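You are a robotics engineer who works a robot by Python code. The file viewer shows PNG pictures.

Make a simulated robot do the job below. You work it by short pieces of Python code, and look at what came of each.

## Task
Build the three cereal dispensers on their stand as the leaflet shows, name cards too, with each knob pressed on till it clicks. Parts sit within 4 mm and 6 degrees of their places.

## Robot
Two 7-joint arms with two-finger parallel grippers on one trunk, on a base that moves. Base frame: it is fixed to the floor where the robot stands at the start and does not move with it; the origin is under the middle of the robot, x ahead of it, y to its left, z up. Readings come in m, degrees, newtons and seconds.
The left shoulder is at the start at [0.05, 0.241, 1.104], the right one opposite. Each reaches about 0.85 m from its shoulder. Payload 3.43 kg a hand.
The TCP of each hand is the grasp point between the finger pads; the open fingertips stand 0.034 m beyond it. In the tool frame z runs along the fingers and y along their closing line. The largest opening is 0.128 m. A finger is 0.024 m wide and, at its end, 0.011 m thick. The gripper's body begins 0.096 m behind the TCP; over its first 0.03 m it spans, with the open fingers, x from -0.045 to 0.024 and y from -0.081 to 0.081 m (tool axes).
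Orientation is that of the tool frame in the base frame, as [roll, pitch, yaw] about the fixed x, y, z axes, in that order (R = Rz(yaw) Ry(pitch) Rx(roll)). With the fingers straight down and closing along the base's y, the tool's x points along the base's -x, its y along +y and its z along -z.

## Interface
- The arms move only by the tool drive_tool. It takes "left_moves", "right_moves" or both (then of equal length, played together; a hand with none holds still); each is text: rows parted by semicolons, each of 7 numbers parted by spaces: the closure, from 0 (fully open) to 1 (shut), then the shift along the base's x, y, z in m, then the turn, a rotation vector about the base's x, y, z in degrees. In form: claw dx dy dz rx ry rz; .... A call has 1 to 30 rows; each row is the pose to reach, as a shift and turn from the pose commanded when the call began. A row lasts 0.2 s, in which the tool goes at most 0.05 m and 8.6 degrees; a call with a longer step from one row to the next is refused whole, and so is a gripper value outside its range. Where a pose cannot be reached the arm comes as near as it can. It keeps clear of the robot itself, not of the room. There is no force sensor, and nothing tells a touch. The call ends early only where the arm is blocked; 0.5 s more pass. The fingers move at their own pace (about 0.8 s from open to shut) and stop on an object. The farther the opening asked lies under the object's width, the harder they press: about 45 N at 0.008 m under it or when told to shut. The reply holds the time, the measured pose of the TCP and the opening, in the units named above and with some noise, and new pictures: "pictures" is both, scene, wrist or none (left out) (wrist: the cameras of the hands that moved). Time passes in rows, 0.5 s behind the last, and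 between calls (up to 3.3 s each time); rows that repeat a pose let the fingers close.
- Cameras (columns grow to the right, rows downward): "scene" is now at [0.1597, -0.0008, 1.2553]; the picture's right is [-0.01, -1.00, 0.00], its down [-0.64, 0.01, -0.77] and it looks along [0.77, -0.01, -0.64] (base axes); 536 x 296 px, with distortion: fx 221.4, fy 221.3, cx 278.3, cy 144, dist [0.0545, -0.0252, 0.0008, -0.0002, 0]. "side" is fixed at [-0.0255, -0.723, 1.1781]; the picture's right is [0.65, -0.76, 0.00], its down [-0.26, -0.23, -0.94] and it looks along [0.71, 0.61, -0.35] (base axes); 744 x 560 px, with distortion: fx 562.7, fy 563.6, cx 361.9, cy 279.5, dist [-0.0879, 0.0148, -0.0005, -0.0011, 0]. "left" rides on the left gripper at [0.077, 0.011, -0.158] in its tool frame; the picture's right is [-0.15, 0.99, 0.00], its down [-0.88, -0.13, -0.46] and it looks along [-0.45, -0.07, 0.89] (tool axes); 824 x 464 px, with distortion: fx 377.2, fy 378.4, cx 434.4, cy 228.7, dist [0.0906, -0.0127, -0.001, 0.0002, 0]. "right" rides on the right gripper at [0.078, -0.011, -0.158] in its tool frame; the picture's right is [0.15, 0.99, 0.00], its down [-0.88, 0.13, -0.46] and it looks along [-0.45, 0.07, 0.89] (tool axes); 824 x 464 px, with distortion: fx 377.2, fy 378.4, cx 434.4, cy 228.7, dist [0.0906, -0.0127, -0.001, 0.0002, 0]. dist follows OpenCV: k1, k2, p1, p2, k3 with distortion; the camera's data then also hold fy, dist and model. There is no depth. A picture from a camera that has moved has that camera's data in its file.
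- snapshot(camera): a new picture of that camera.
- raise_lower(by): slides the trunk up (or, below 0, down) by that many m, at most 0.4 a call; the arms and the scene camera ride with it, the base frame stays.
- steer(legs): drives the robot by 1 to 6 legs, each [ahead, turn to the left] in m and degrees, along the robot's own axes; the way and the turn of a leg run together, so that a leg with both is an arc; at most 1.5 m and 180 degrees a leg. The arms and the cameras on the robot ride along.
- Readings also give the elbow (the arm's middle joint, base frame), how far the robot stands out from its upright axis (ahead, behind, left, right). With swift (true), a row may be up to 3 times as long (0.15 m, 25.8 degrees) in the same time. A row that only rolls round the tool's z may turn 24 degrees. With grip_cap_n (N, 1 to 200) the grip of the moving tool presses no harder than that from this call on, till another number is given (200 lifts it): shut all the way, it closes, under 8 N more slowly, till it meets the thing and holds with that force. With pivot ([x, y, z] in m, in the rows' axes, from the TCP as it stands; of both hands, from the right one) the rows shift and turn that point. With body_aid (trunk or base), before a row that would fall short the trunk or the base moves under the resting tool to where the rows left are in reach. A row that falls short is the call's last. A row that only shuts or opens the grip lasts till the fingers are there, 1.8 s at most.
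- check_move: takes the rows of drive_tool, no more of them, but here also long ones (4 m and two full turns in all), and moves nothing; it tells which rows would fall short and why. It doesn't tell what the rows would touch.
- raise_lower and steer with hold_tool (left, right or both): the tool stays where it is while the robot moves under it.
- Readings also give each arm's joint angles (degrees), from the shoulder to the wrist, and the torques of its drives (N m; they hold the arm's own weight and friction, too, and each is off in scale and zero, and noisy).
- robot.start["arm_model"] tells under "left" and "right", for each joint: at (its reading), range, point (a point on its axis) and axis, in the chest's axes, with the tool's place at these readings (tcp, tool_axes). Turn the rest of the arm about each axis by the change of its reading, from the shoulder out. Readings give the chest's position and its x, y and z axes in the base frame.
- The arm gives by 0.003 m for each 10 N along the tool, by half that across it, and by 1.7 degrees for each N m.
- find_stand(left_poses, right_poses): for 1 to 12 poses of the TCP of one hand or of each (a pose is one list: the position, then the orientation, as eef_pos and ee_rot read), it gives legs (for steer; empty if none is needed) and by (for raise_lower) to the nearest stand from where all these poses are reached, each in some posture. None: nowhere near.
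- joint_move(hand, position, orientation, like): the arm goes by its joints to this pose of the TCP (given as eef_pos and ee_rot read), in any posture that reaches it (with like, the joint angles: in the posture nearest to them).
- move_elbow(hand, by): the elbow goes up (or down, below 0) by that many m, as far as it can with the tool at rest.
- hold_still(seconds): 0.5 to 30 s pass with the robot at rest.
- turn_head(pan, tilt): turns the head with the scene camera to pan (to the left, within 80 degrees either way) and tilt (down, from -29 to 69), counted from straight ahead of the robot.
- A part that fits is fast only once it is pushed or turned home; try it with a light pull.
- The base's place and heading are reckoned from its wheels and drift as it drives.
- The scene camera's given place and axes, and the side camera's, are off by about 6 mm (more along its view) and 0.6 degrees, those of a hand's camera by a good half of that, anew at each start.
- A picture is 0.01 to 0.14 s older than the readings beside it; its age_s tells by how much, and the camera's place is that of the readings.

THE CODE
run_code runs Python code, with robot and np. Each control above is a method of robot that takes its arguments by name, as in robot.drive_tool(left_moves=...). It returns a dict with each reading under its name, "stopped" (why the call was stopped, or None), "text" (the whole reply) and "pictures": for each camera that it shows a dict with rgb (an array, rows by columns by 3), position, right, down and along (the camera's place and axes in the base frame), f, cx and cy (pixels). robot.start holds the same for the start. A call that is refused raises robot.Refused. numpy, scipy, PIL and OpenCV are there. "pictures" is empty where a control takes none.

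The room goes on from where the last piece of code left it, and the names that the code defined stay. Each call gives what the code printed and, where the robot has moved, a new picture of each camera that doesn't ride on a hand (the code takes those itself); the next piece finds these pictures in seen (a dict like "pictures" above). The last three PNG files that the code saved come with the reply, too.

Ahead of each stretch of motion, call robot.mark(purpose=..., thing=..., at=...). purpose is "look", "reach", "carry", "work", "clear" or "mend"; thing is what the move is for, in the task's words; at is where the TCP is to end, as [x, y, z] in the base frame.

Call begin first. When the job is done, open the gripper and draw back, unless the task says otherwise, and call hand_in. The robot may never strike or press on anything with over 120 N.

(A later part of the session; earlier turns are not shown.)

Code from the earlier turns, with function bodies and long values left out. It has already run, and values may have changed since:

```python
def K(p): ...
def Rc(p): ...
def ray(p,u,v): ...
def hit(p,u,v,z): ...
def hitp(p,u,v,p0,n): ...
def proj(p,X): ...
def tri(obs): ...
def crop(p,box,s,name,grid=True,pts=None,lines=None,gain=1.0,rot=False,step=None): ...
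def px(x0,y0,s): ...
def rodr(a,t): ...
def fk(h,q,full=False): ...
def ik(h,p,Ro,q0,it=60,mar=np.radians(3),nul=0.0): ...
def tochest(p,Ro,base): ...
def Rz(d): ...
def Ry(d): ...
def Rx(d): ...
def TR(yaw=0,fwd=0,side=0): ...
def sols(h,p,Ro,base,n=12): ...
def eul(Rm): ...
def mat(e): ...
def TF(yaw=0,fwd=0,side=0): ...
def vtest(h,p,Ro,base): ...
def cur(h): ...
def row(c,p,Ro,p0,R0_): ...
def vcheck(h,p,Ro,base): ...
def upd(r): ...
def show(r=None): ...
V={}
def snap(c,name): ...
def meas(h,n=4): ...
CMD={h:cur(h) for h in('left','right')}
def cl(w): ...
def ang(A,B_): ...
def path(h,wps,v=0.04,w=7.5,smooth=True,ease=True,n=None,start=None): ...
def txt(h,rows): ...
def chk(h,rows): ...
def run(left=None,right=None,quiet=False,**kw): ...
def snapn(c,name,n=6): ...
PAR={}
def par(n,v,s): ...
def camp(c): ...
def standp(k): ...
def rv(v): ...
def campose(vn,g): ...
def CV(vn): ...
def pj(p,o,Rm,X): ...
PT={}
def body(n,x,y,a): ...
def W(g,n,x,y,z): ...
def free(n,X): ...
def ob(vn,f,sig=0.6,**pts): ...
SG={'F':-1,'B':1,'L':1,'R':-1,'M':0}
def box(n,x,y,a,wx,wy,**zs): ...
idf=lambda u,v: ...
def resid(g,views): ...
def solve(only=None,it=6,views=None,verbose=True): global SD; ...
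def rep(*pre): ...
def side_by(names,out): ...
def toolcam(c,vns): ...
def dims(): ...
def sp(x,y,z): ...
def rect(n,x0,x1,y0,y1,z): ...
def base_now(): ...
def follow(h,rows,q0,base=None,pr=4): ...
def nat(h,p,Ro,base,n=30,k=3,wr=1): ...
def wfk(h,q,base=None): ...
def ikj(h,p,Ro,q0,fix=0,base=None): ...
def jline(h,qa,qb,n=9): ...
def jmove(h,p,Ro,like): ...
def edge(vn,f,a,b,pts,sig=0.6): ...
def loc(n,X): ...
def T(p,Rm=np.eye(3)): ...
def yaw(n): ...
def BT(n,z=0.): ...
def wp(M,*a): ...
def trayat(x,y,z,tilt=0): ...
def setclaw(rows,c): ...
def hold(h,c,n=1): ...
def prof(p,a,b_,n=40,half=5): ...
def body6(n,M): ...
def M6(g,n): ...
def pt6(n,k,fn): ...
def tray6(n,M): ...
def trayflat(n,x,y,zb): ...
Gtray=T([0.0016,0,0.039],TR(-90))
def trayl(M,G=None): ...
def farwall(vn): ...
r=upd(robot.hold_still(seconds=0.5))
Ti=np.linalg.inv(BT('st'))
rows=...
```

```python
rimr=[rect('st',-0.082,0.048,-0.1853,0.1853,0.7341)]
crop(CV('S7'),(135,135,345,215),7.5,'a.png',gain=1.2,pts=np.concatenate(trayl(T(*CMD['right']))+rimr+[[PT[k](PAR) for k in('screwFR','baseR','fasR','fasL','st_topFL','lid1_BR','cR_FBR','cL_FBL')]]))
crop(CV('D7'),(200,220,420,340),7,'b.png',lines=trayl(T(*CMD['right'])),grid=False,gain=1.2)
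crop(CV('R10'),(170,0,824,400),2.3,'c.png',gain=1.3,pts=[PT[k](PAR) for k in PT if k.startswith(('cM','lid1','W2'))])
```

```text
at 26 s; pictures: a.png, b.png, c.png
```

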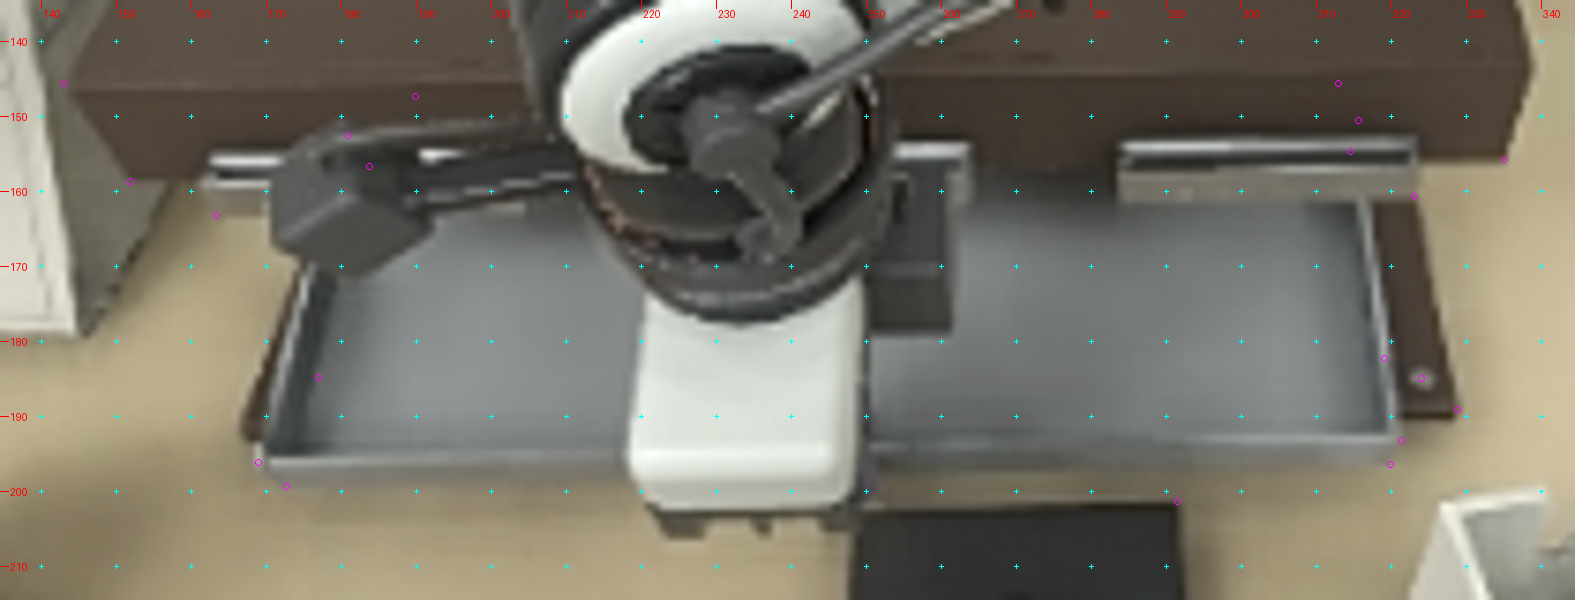

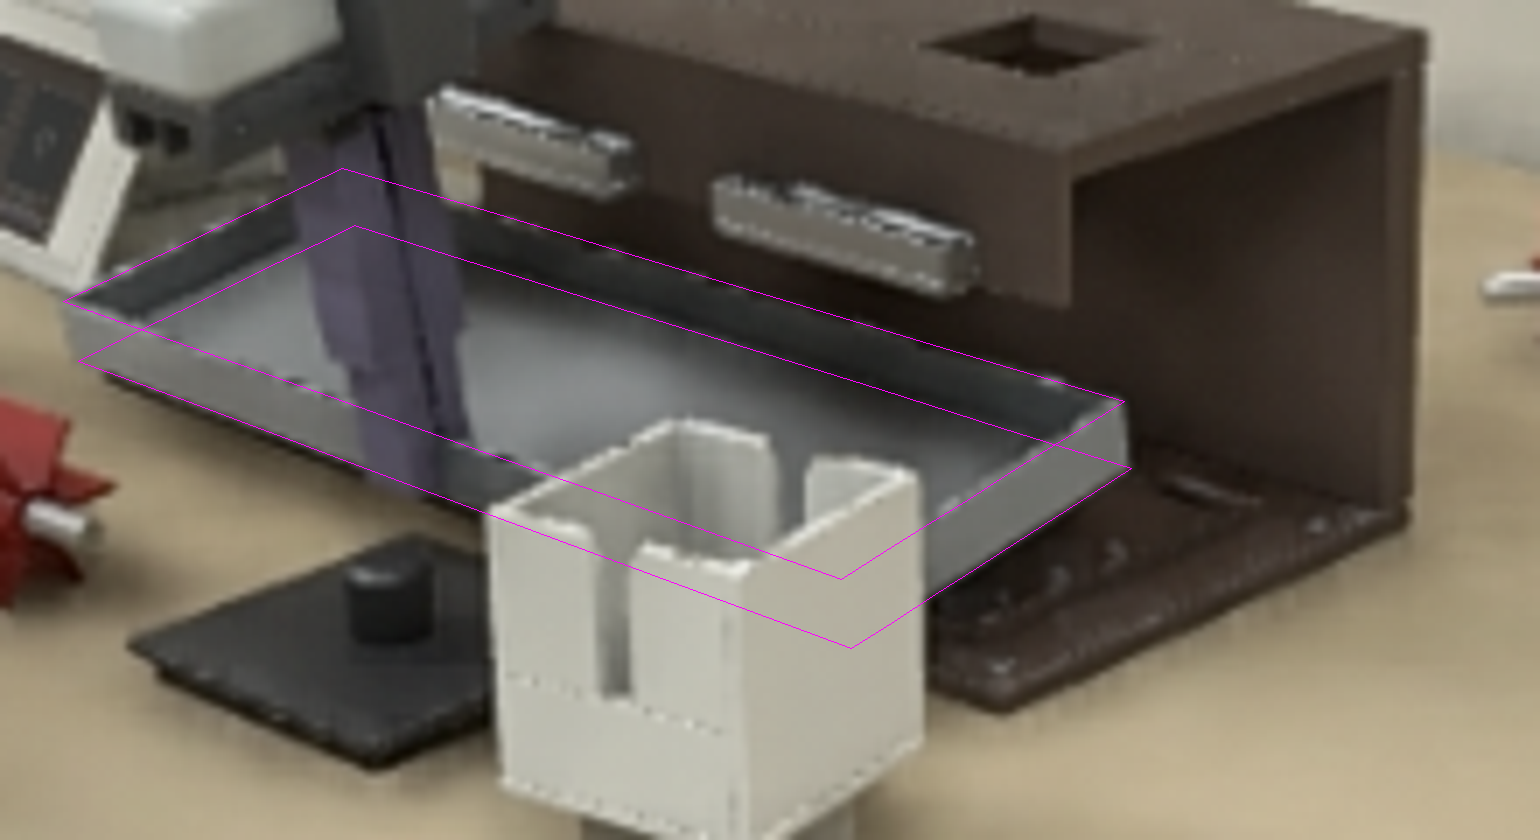

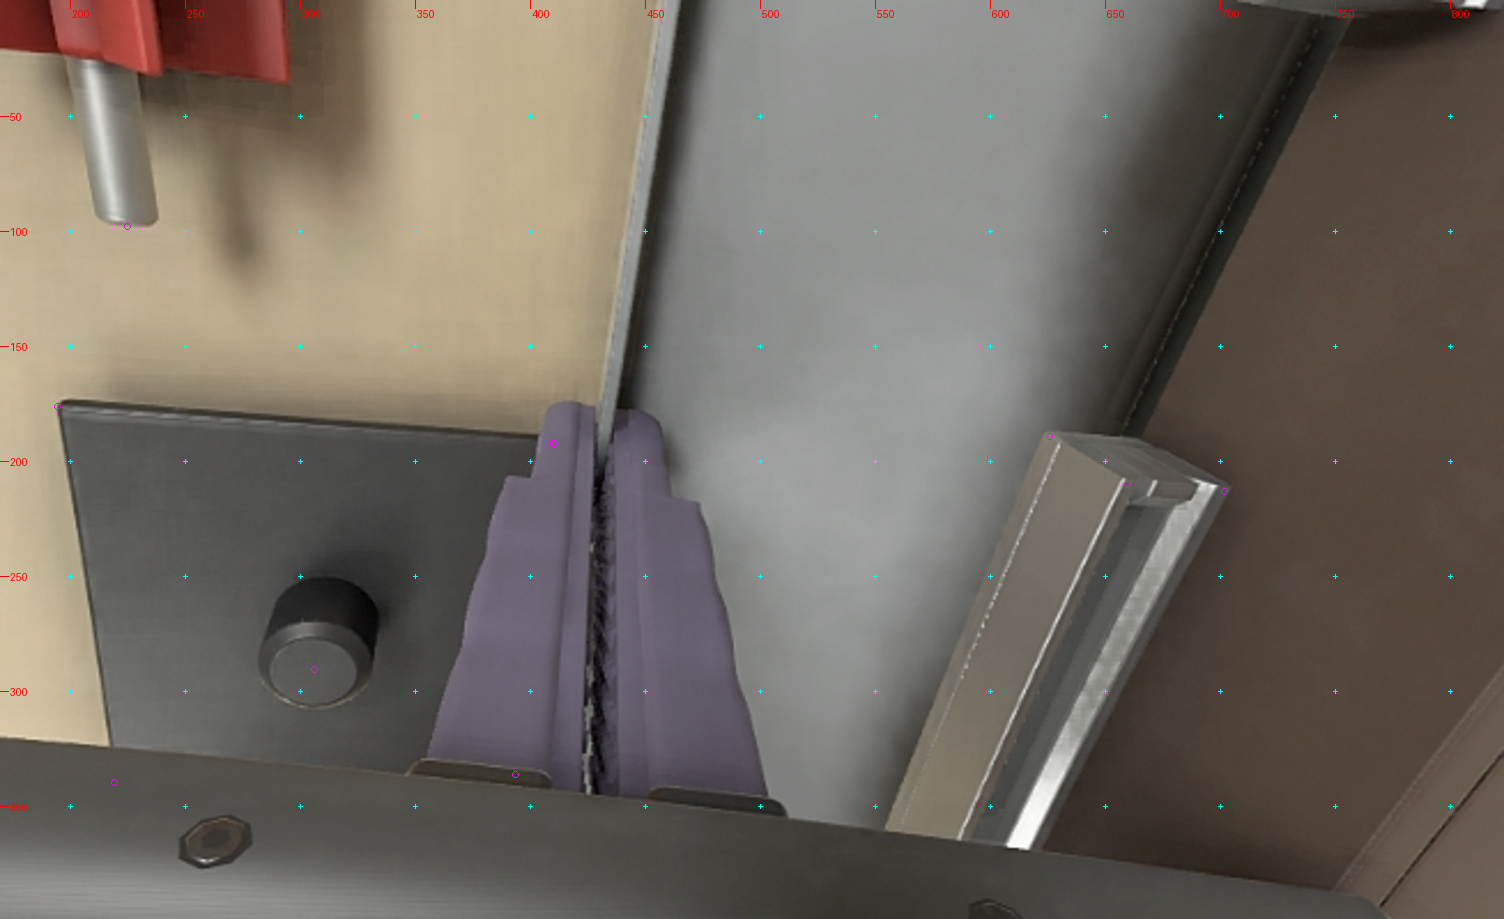

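```python
run(right=path('right',[wp(trayat(-0.1265,0,0.7315,9),1,0.006)]))
gp=0.015;c=cl(gp)
run(right=hold('right',c))
def nearpad(x,z,th):
    return BT('st')@T([x,0,z],Ry(-th))@T([gp/2,0,0.034],TR(-90))
rows=path('right',[wp(nearpad(-0.129,0.7455,16),c,0.008),wp(nearpad(-0.105,0.7465,27),c,0.012),wp(nearpad(-0.085,0.745,35),c,0.01),wp(nearpad(-0.0752,0.744,35),c,0.005)],w=6)
print(len(rows),chk('right',rows))
snapn('scene','S8',4);snapn('side','D8',3);snapn('right','R11',3)
crop(CV('S8'),(135,135,345,215),7.5,'a.png',gain=1.2,grid=False)
crop(CV('D8'),(200,220,420,340),7,'b.png',grid=False,gain=1.3)
```

```text
right at [0.6702 0.1618 0.7695] err mm [ 0.7  0.3 -0.8] deg [ 0.  -0.  -0.1] w 0.0022 q [82.4, 24.5, -100.2, 106.6, -109.2, 82.2, 19.4] t 26.7
right at [0.6701 0.1617 0.77  ] err mm [ 0.6  0.2 -0.3] deg [-0.  -0.   0.1] w 0.0152 q [82.4, 24.6, -100.2, 106.8, -109.3, 82.1, 19.4] t 28.2
8 every row is in reach
at 28 s; pictures: scene, side, R11.png, a.png, b.png
```

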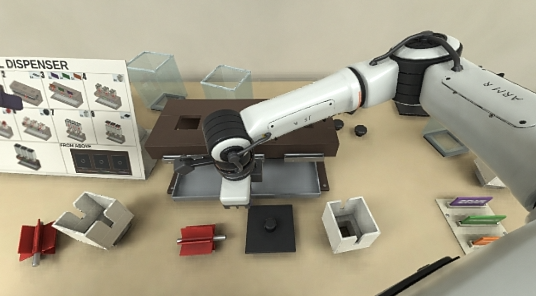

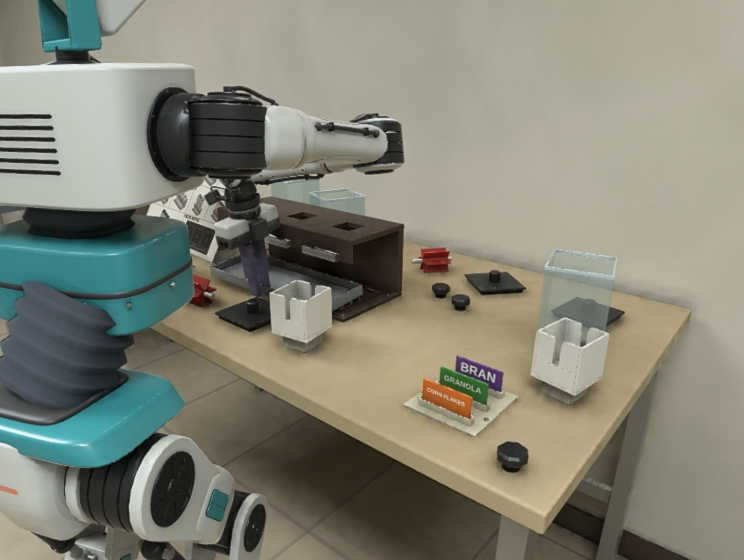

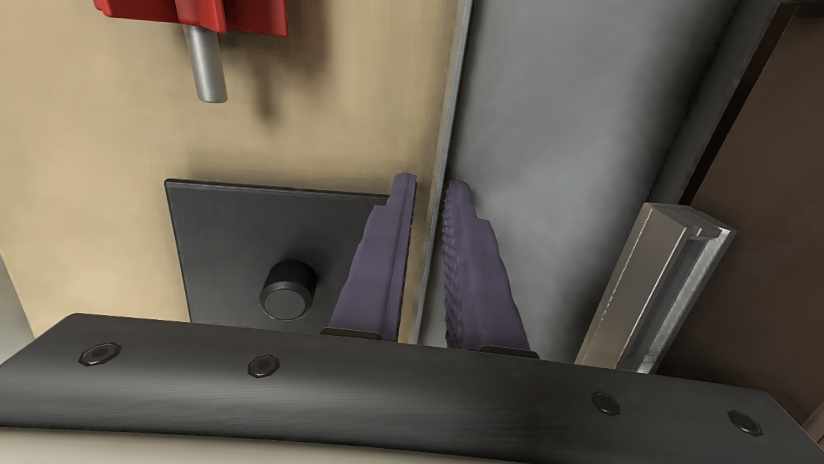

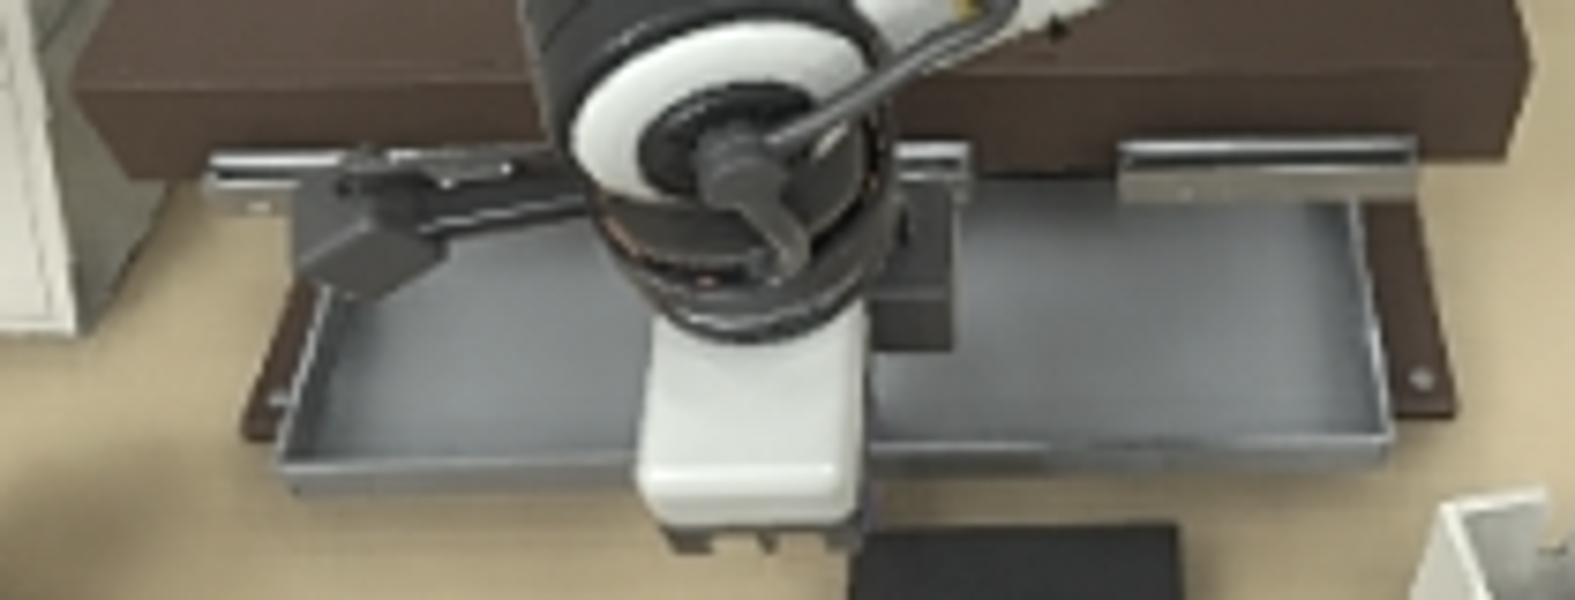

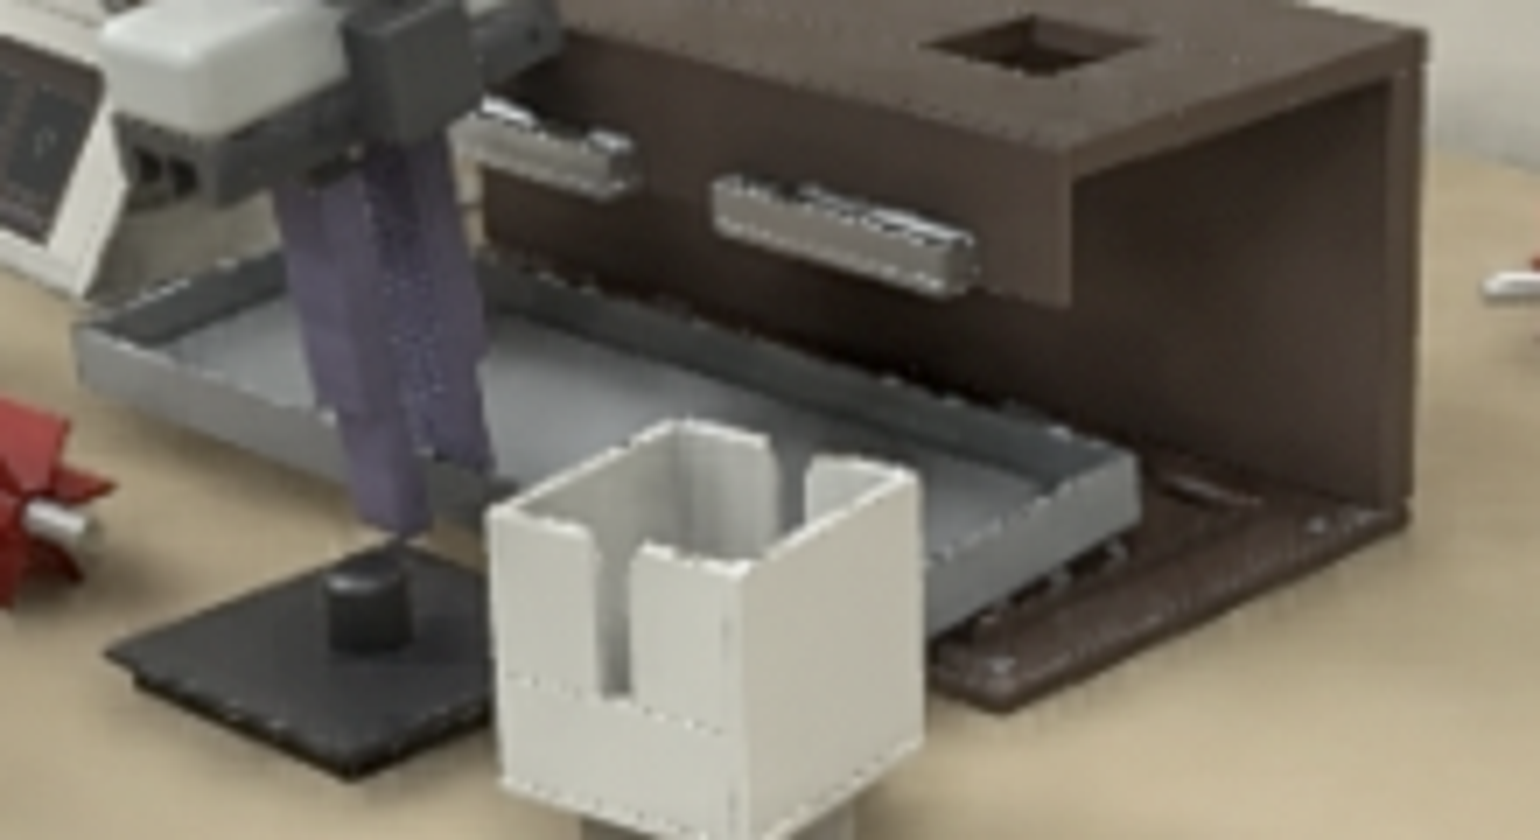

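```python
def tray6(n,M):
    body6(n,M)
    for A in 'FB':
        for b_ in 'LR':
            for suf,z in(('t',1),('b',0)):pt6(n,A+b_+suf,lambda g,A=A,b_=b_,z=z:((A=='B')*2*g['tw'],SG[b_]*g['tl'],z*g['th']))
tray6('tc',BT('st')@T([-0.1265,0,0.7315]))
f=px(135,135,7.5)
ob('S8',f,0.5,tc_FLt=(275,466),tc_FLb=(293,495),tc_FRt=(1396,439),tc_FRb=(1386,464),screwFR=(1421,378),fasR=(1508,160),fasL=(131,180),st_topFR=(1535,65),cR_FBR=(1418,200),cR_FBL=(1120,200))
edge('S8',f,'tc_FRt','tc_BRt',[(1361,205)],0.5)
ob('D8',px(200,220,7),tc_FLt=(74,328),tc_FLb=(81,387),tc_BRt=(1136,455),tc_BRb=(1141,520))
edge('R11',idf,'tc_FLt','tc_FRt',[(465,5),(414,335)],1.0)
box('lid1b',0.604,0.1,0,'lw','lw',_='lz');PT['lid1bk']=lambda g:W(g,'lid1b',0,0,g['lk'])
ob('R11',idf,lid1b_FL=(164.5,180),lid1bk=(286,303),W2_long=(214,101),cM_FBL=(644,202))
ob('D8',px(200,220,7),lid1b_FL=(104,653),lid1b_FR=(352,768),lid1b_BL=(398,540))
ob('S8',f,0.5,lid1b_BR=(1180,524),lid1b_BL=(848,530,2))
ob('R10',px(170,0,2.3),lid1_FL=(60,404),lid1k=(314,671),W2_long=(127,222),cM_FBL=(1046,432),cM_FTL=(1126,480),cM_BTL=(1228,487))
solve(verbose=False);rep('tc','lid1','lid1b','st');print([(vn,np.abs(resid(PAR,[vn])).max().round(1)) for vn in('S8','D8','R11','R10')])
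```

```text
tc .t0=0.67(0.92) .r0=-0.09(0.51) .t1=-0.20(0.72) .r1=-4.30(1.29) .t2=1.91(1.76) .r2=0.44(0.24)
lid1 .x=612.41(0.33) .y=103.94(0.31) .a=1.16(0.13)
lid1b .x=604.93(0.43) .y=104.25(0.46) .a=0.98(0.31)
st .x=800.38(0.36) .y=162.06(0.31) .a=0.30(0.07)
[('S8', np.float64(1.3)), ('D8', np.float64(2.6)), ('R11', np.float64(0.7)), ('R10', np.float64(1.2))]
at 28 s; pictures: none, as the robot has not moved
```

```python
robot.mark(purpose='work',thing='drip tray (slide home)',at=list(map(float,nearpad(-0.0752,0.746,35)[:3,3])))
rows=path('right',[wp(nearpad(-0.130,0.751,16),c,0.007),wp(nearpad(-0.105,0.749,27),c,0.011),wp(nearpad(-0.085,0.747,35),c,0.01),wp(nearpad(-0.0755,0.746,35),c,0.005)],w=6)
run(right=rows)
snapn('scene','S9',4);snapn('side','D9',4);snapn('right','R12',3)
home=trayl(BT('st')@T([-0.0765,0,0.7261]),np.eye(4))
crop(CV('S9'),(135,135,345,215),7.5,'a.png',gain=1.2,grid=False,pts=np.concatenate(home))
crop(CV('D9'),(200,220,420,340),7,'b.png',grid=False,gain=1.3,lines=home)
crop(CV('R12'),(170,0,824,400),2.3,'c.png',gain=1.3,grid=False,lines=home)
```

```text
right at [0.7096 0.1605 0.7773] err mm [-1.9 -1.1 -0.9] deg [-0.3  0.1  0.1] w 0.0157 q [84.8, 18.5, -110.5, 111.9, -132.8, 91.1, 35.2] t 30.2
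at 30 s; pictures: scene, side, a.png, b.png, c.png
```

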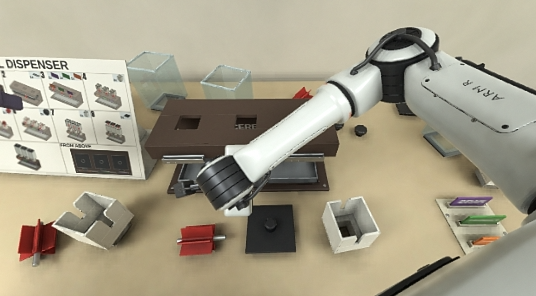

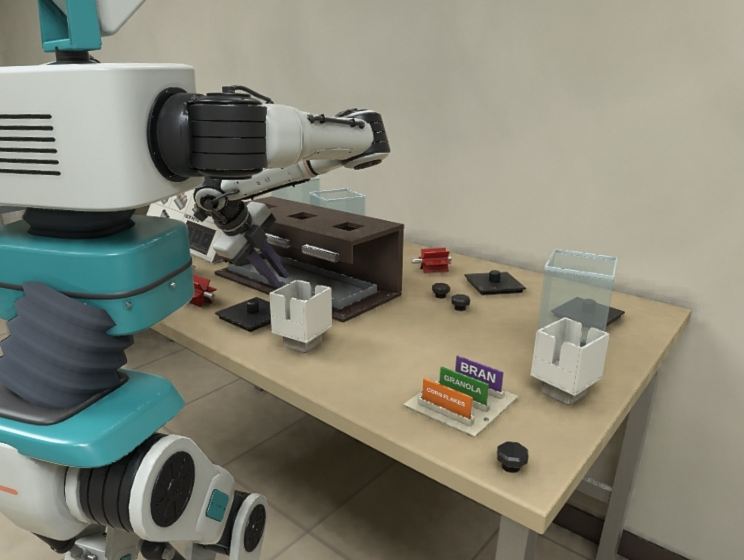

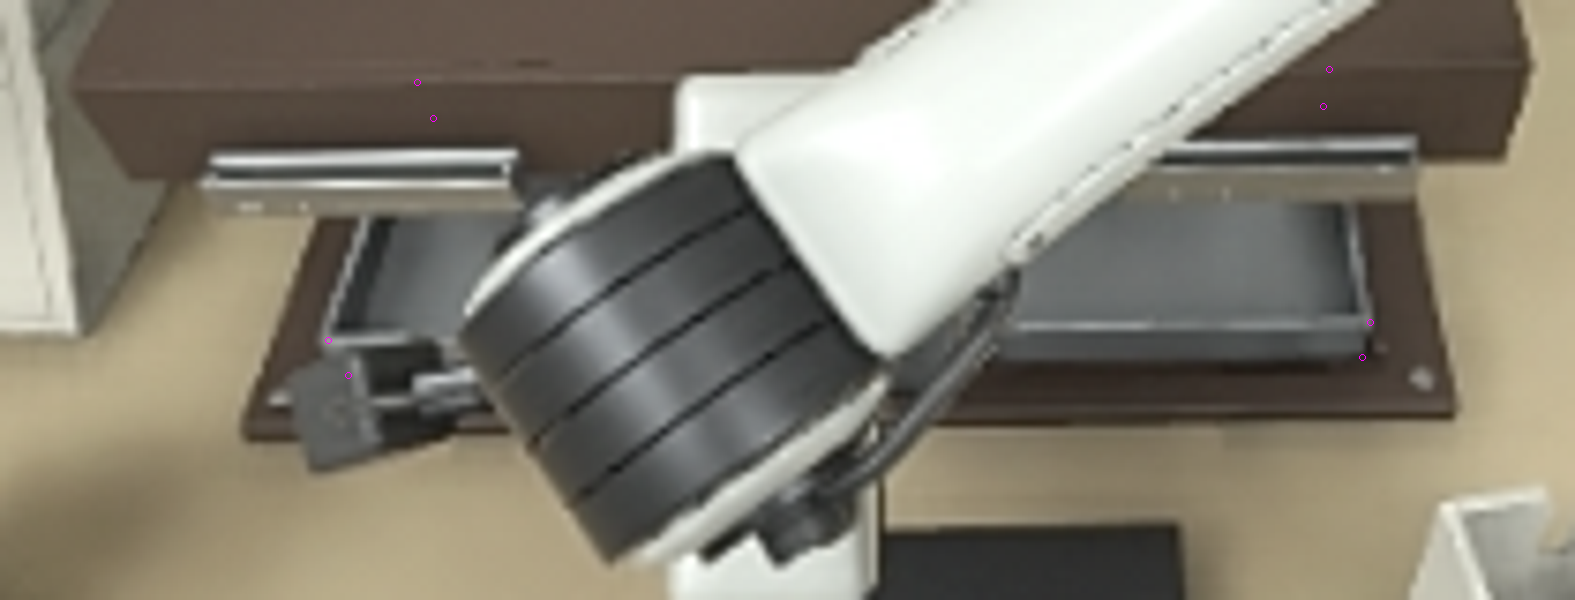

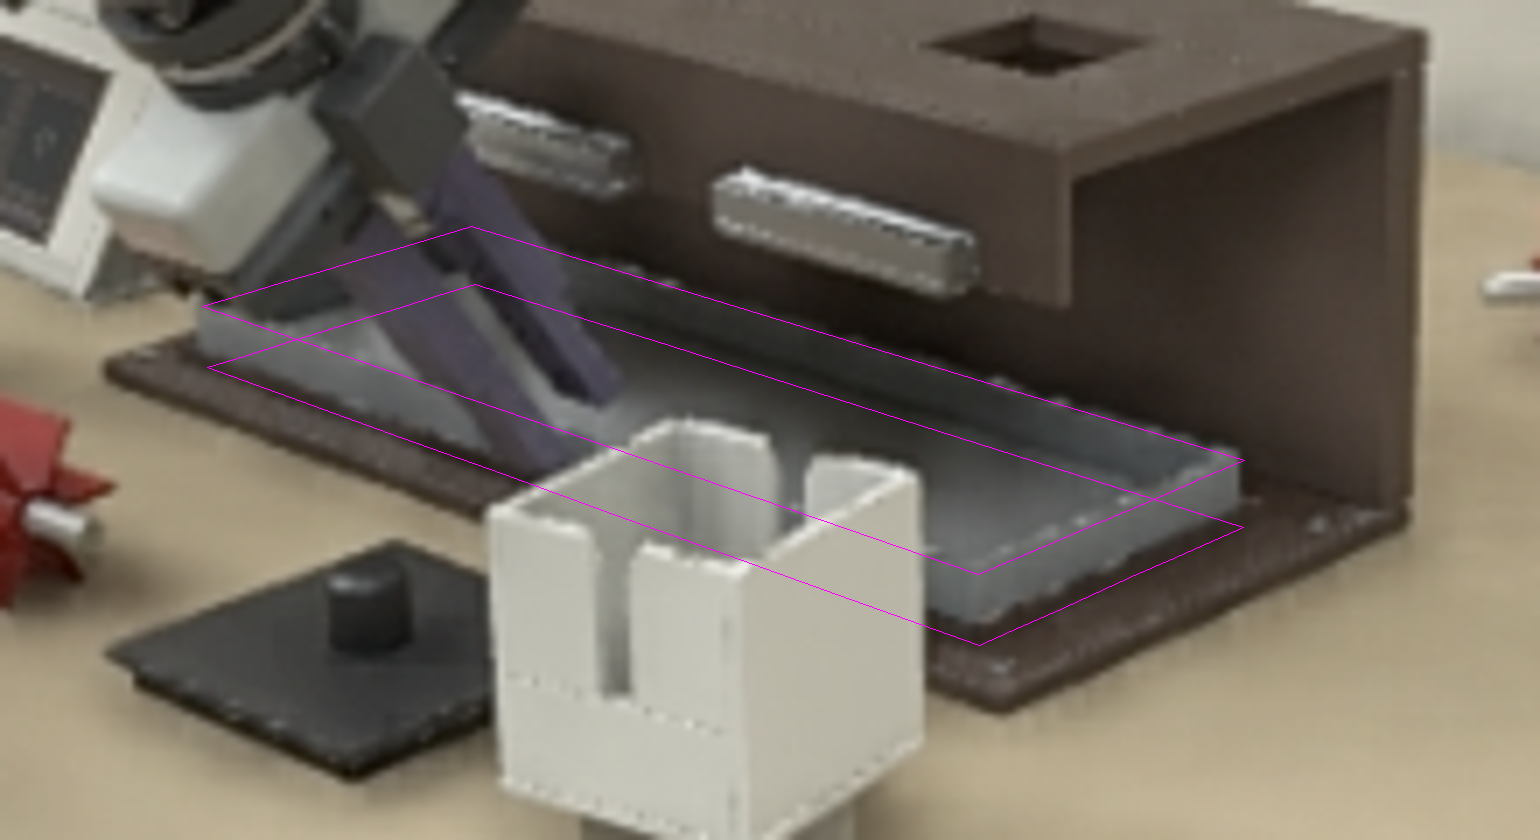

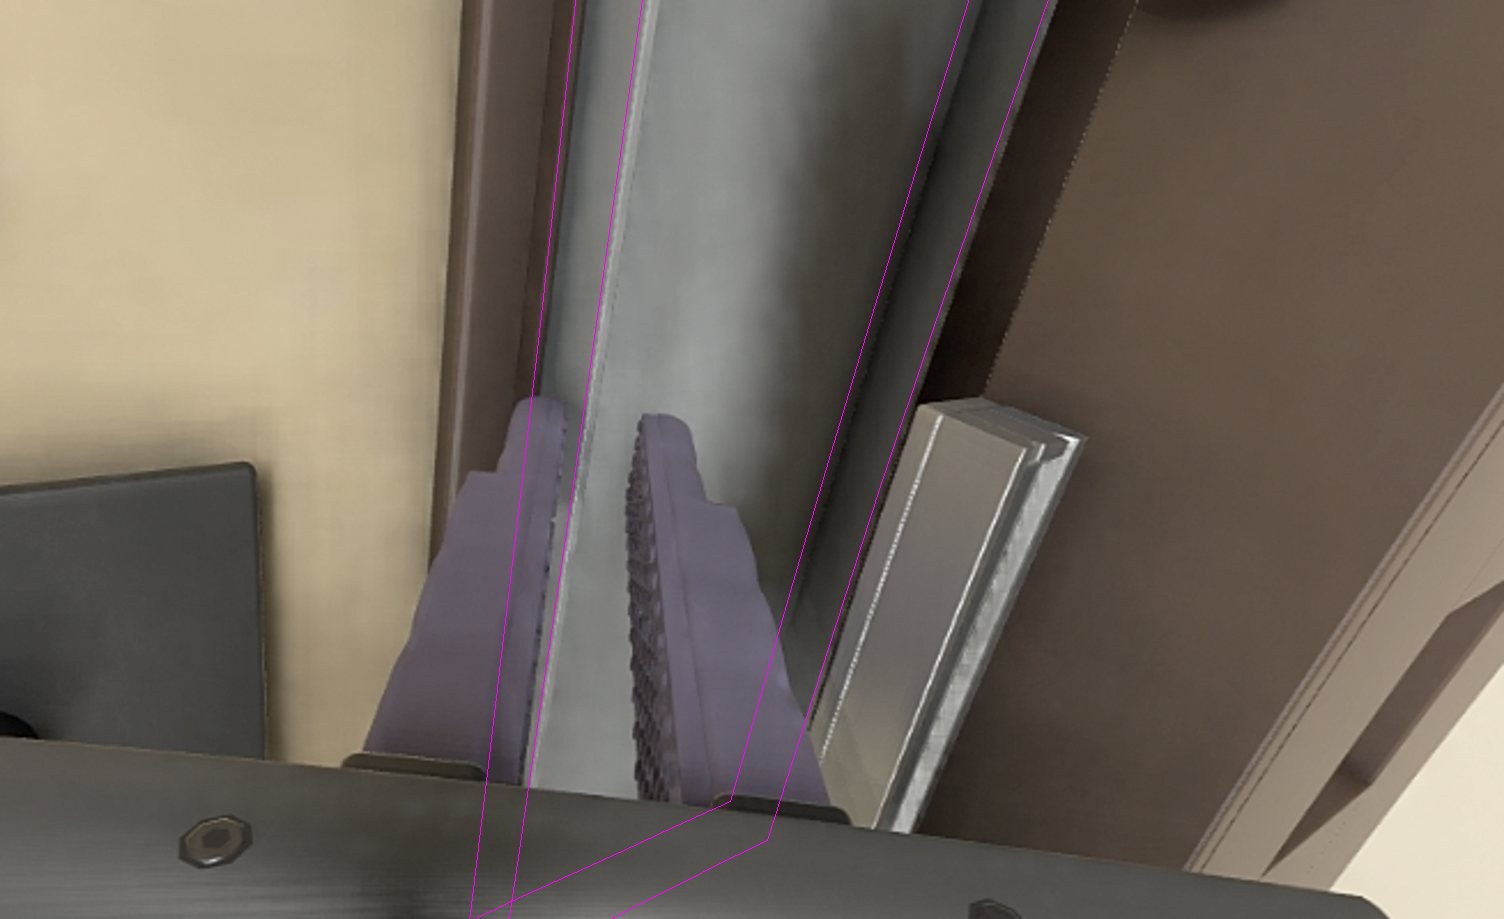

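```python
crop(CV('R4'),(60,0,390,190),4.8,'a.png',gain=1.2,pts=[PT[k](PAR) for k in PT if k.startswith(('pu_','gr_','rack','H3'))])
crop(CV('R4'),(0,160,130,320),6,'b.png',gain=1.0,pts=[PT[k](PAR) for k in PT if k.startswith(('H3'))])
crop(CV('D8'),(395,345,535,480),9,'c.png',gain=1.2,pts=[PT[k](PAR) for k in PT if k.startswith(('pu_','gr_','or_','rack','knob3'))])
```

```text
at 30 s; pictures: a.png, b.png, c.png
```

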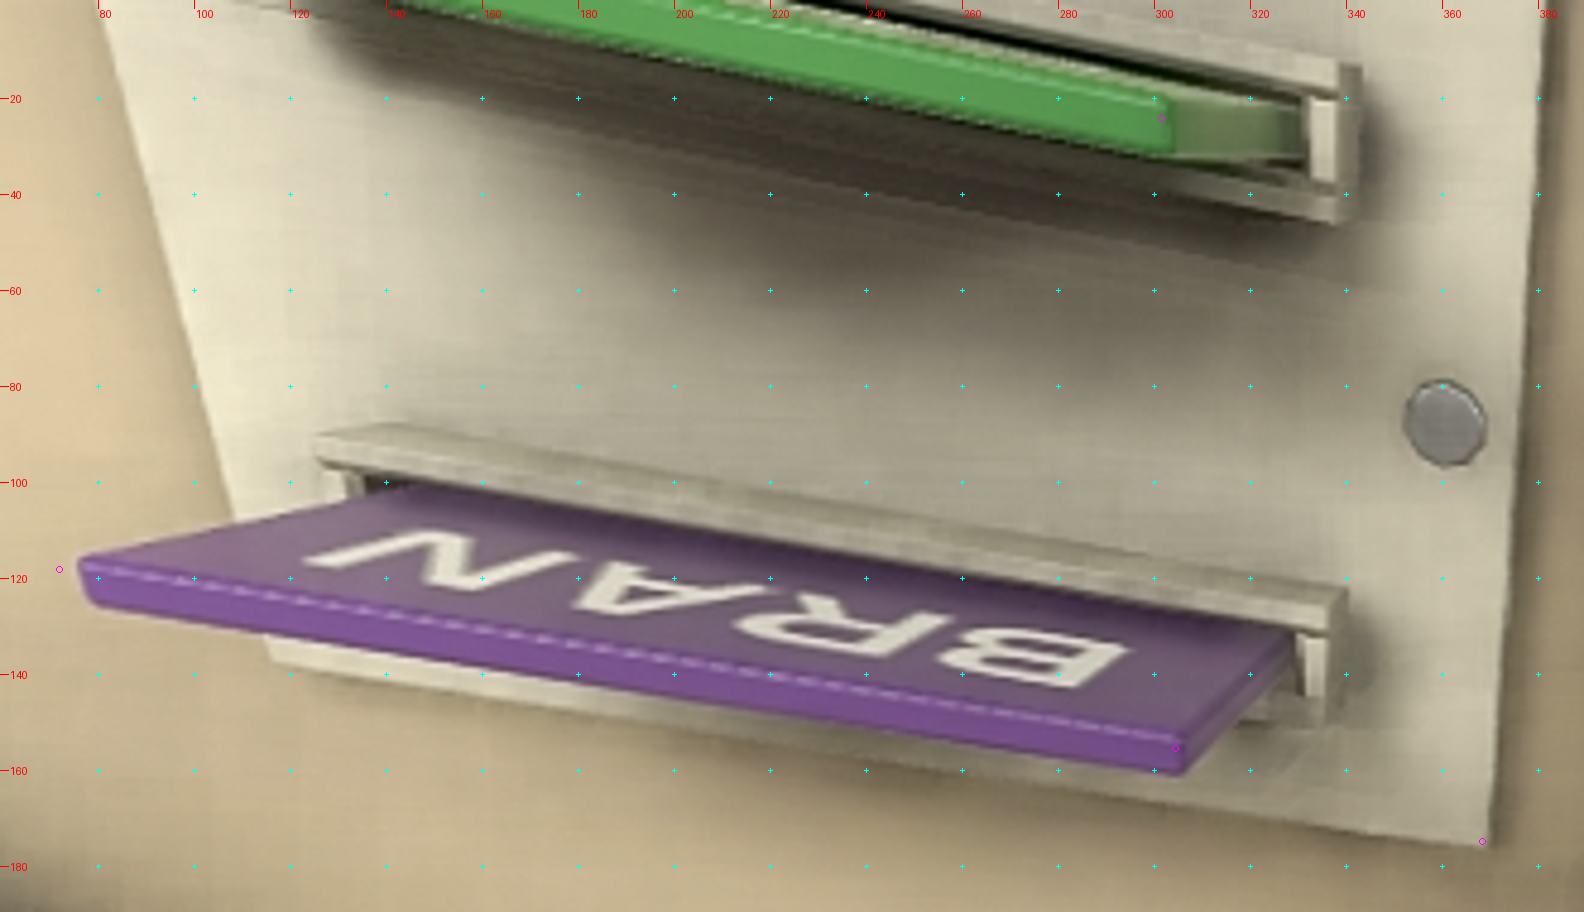

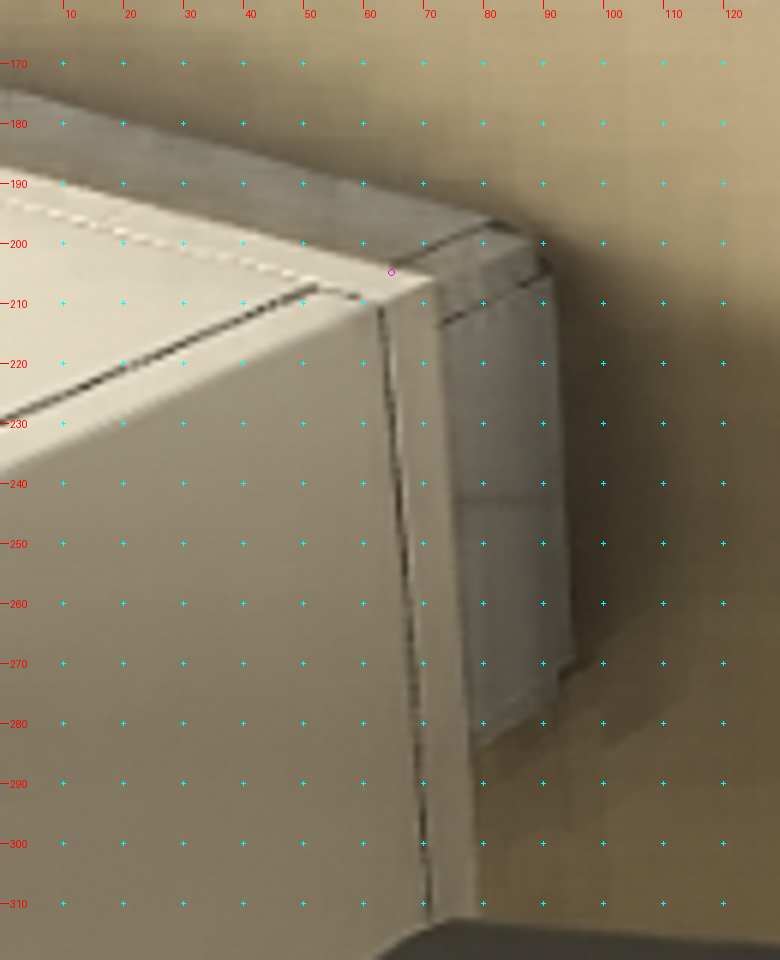

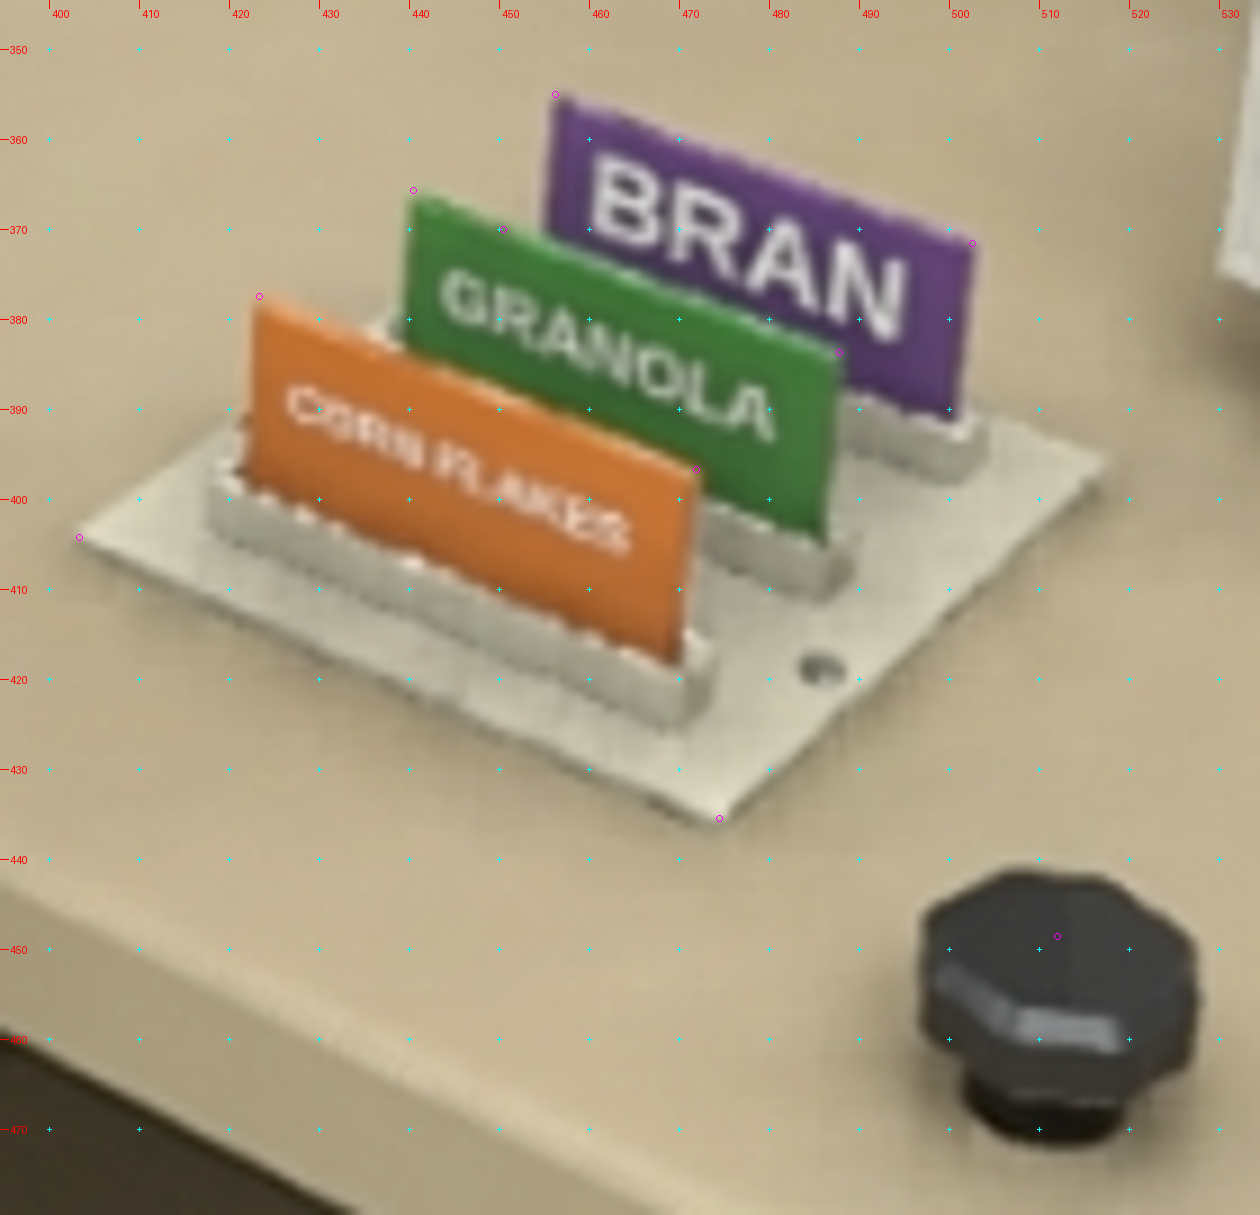

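```python
ob('R4',px(60,0,4.8),pu_TR=(84,581),pu_TL=(1185,757),gr_TL=(1172,127),rack_BL=(1487,846))
ob('R4',px(0,160,6),H3_FLb=(438,279))
solve();rep('right','st','or','gr','pu','H3','H2');dims()
for k in['rack_BL','rack_FL','rack_FR']:print(k,np.array(PT[k](PAR)))
```

```text
scene0 rms 0.60 []
side0 rms 0.74 []
right0 rms 0.60 []
left0 rms 0.95 [('H3_FRt', [-2.8, 0.1])]
L1 rms 0.78 [('H1_BLt', [2.4, 0.3])]
R1 rms 0.68 []
S2 rms 0.69 []
TL rms 0.70 []
TR rms 0.69 []
R2 rms 0.71 []
S5 rms 0.77 []
D3 rms 0.49 []
R5 rms 0.47 []
S6 rms 0.52 []
D4 rms 0.75 []
R6 rms 0.82 []
S8 rms 0.49 []
D8 rms 0.77 []
R11 rms 0.38 []
R10 rms 0.60 []
R4 rms 1.08 [('H3_FLb', [-2.0, -0.0])]
right .t0=2.37(0.27) .r0=0.10(0.07) .t1=-1.62(0.38) .r1=-0.05(0.06) .t2=6.69(0.92) .r2=-0.15(0.06)
st .x=800.36(0.36) .y=162.23(0.29) .a=0.32(0.06)
or .x=568.70(0.64) .y=-369.59(0.58) .a=0.66(0.57)
gr .x=613.64(0.49) .y=-369.14(0.44) .a=0.29(0.29)
pu .x=658.66(0.48) .y=-368.84(0.45) .a=0.33(0.21)
H3 .x=734.26(0.59) .y=-477.76(0.57) .a=-10.37(0.20)
H2 .x=586.67(0.37) .y=-56.54(0.35) .a=10.30(0.25)
{'zs': 879.4, 'pitch': 135.2, 'hh': 25.3, 'xf': -75.2, 'xb': 89.7, 'hw': 210.1, 'zf': 835.1, 'sx': -87.8, 'sxb': 70.0, 'sy': 198.2, 'sz': 729.9, 'bx': -98.0, 'by': 209.4, 'bz': 726.4, 'rx': -82.0, 'ry': 185.4, 'rz': 734.3, 'cx0': -88.9, 'cx1': -76.4, 'cl': 45.0, 'cz1': 848.9, 'cz0': 834.4, 'lw': 53.4, 'lz': 730.8, 'lk': 753.0, 'Hw': 37.7, 'Hd': 37.8, 'Hz': 823.9, 'Hb': 749.1, 'tl': 179.6, 'tw': 59.8, 'tz': 738.8, 'pw': 52.9, 'pz': 887.8, 'cw': 39.9, 'cz': 764.5, 'cp': 45.0, 'fx': 11.7, 'fy': 64.8, 'fz': 33.9, 'th': 21.8}
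rack_BL [ 0.6777 -0.3092  0.7221]
rack_FL [ 0.548  -0.3103  0.7211]
rack_FR [ 0.5486 -0.4297  0.7217]
at 30 s; pictures: none, as the robot has not moved
```

```python
ZC=0.7645
Gcard=T([-0.008,0,0.0125],TR(0))    # in the card's frame: origin at the middle of its top edge
def cardpick(n): return BT(n,ZC)@Gcard
def cardat(s,z,dx=0,dy=0): return BT('st')@T([-0.0827+dx,SG[s]*PAR['pitch']+dy,z])@Gcard
p0,R0c=CMD['right'];g=cardpick('pu')
out=path('right',[(p0+[-0.014,0,0.014],None,c,0.014),(p0+[-0.055,0,0.06],Ry(-28)@TR(-90),c,0.03),([0.635,0.08,0.925],Ry(-12)@TR(-80),cl(0.03)),([0.67,-0.12,0.93],TR(-45),cl(0.1)),([0.66,-0.31,0.885],TR(-8),cl(0.1)),(g[:3,3]+[0,0,0.06],g[:3,:3],cl(0.1),0.03)])
dn=path('right',[wp(g,cl(0.1),0.025)],start=out[-1])
print(len(out),chk('right',out+dn))
def cardcarry(g,s,start):
    e=cardat(s,0.925)
    w_=[(g[:3,3]+[0,0,0.02],None,1,0.015),(g[:3,3]+[0.003,0.003,0.06],None,1,0.03),([0.665,-0.25,0.915],None),([0.69,-0.08,0.955],None)]
    if s!='R':w_.append(([0.70,e[1,3]-0.06,0.958],None))
    return path('right',w_+[wp(cardat(s,0.903),1,0.03)],start=start)
cc=cardcarry(g,'R',dn[-1]);print(len(cc),chk('right',out+dn+cc))
g2=cardpick('or');a=path('right',[(g2[:3,3]+[0,0,0.06],g2[:3,:3]),wp(g2)],start=out[-1]);cc2=cardcarry(g2,'L',a[-1]);print(chk('right',out+a+cc2))
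```

```text
21 every row is in reach
16 every row is in reach
every row is in reach
at 30 s; pictures: scene, side
```

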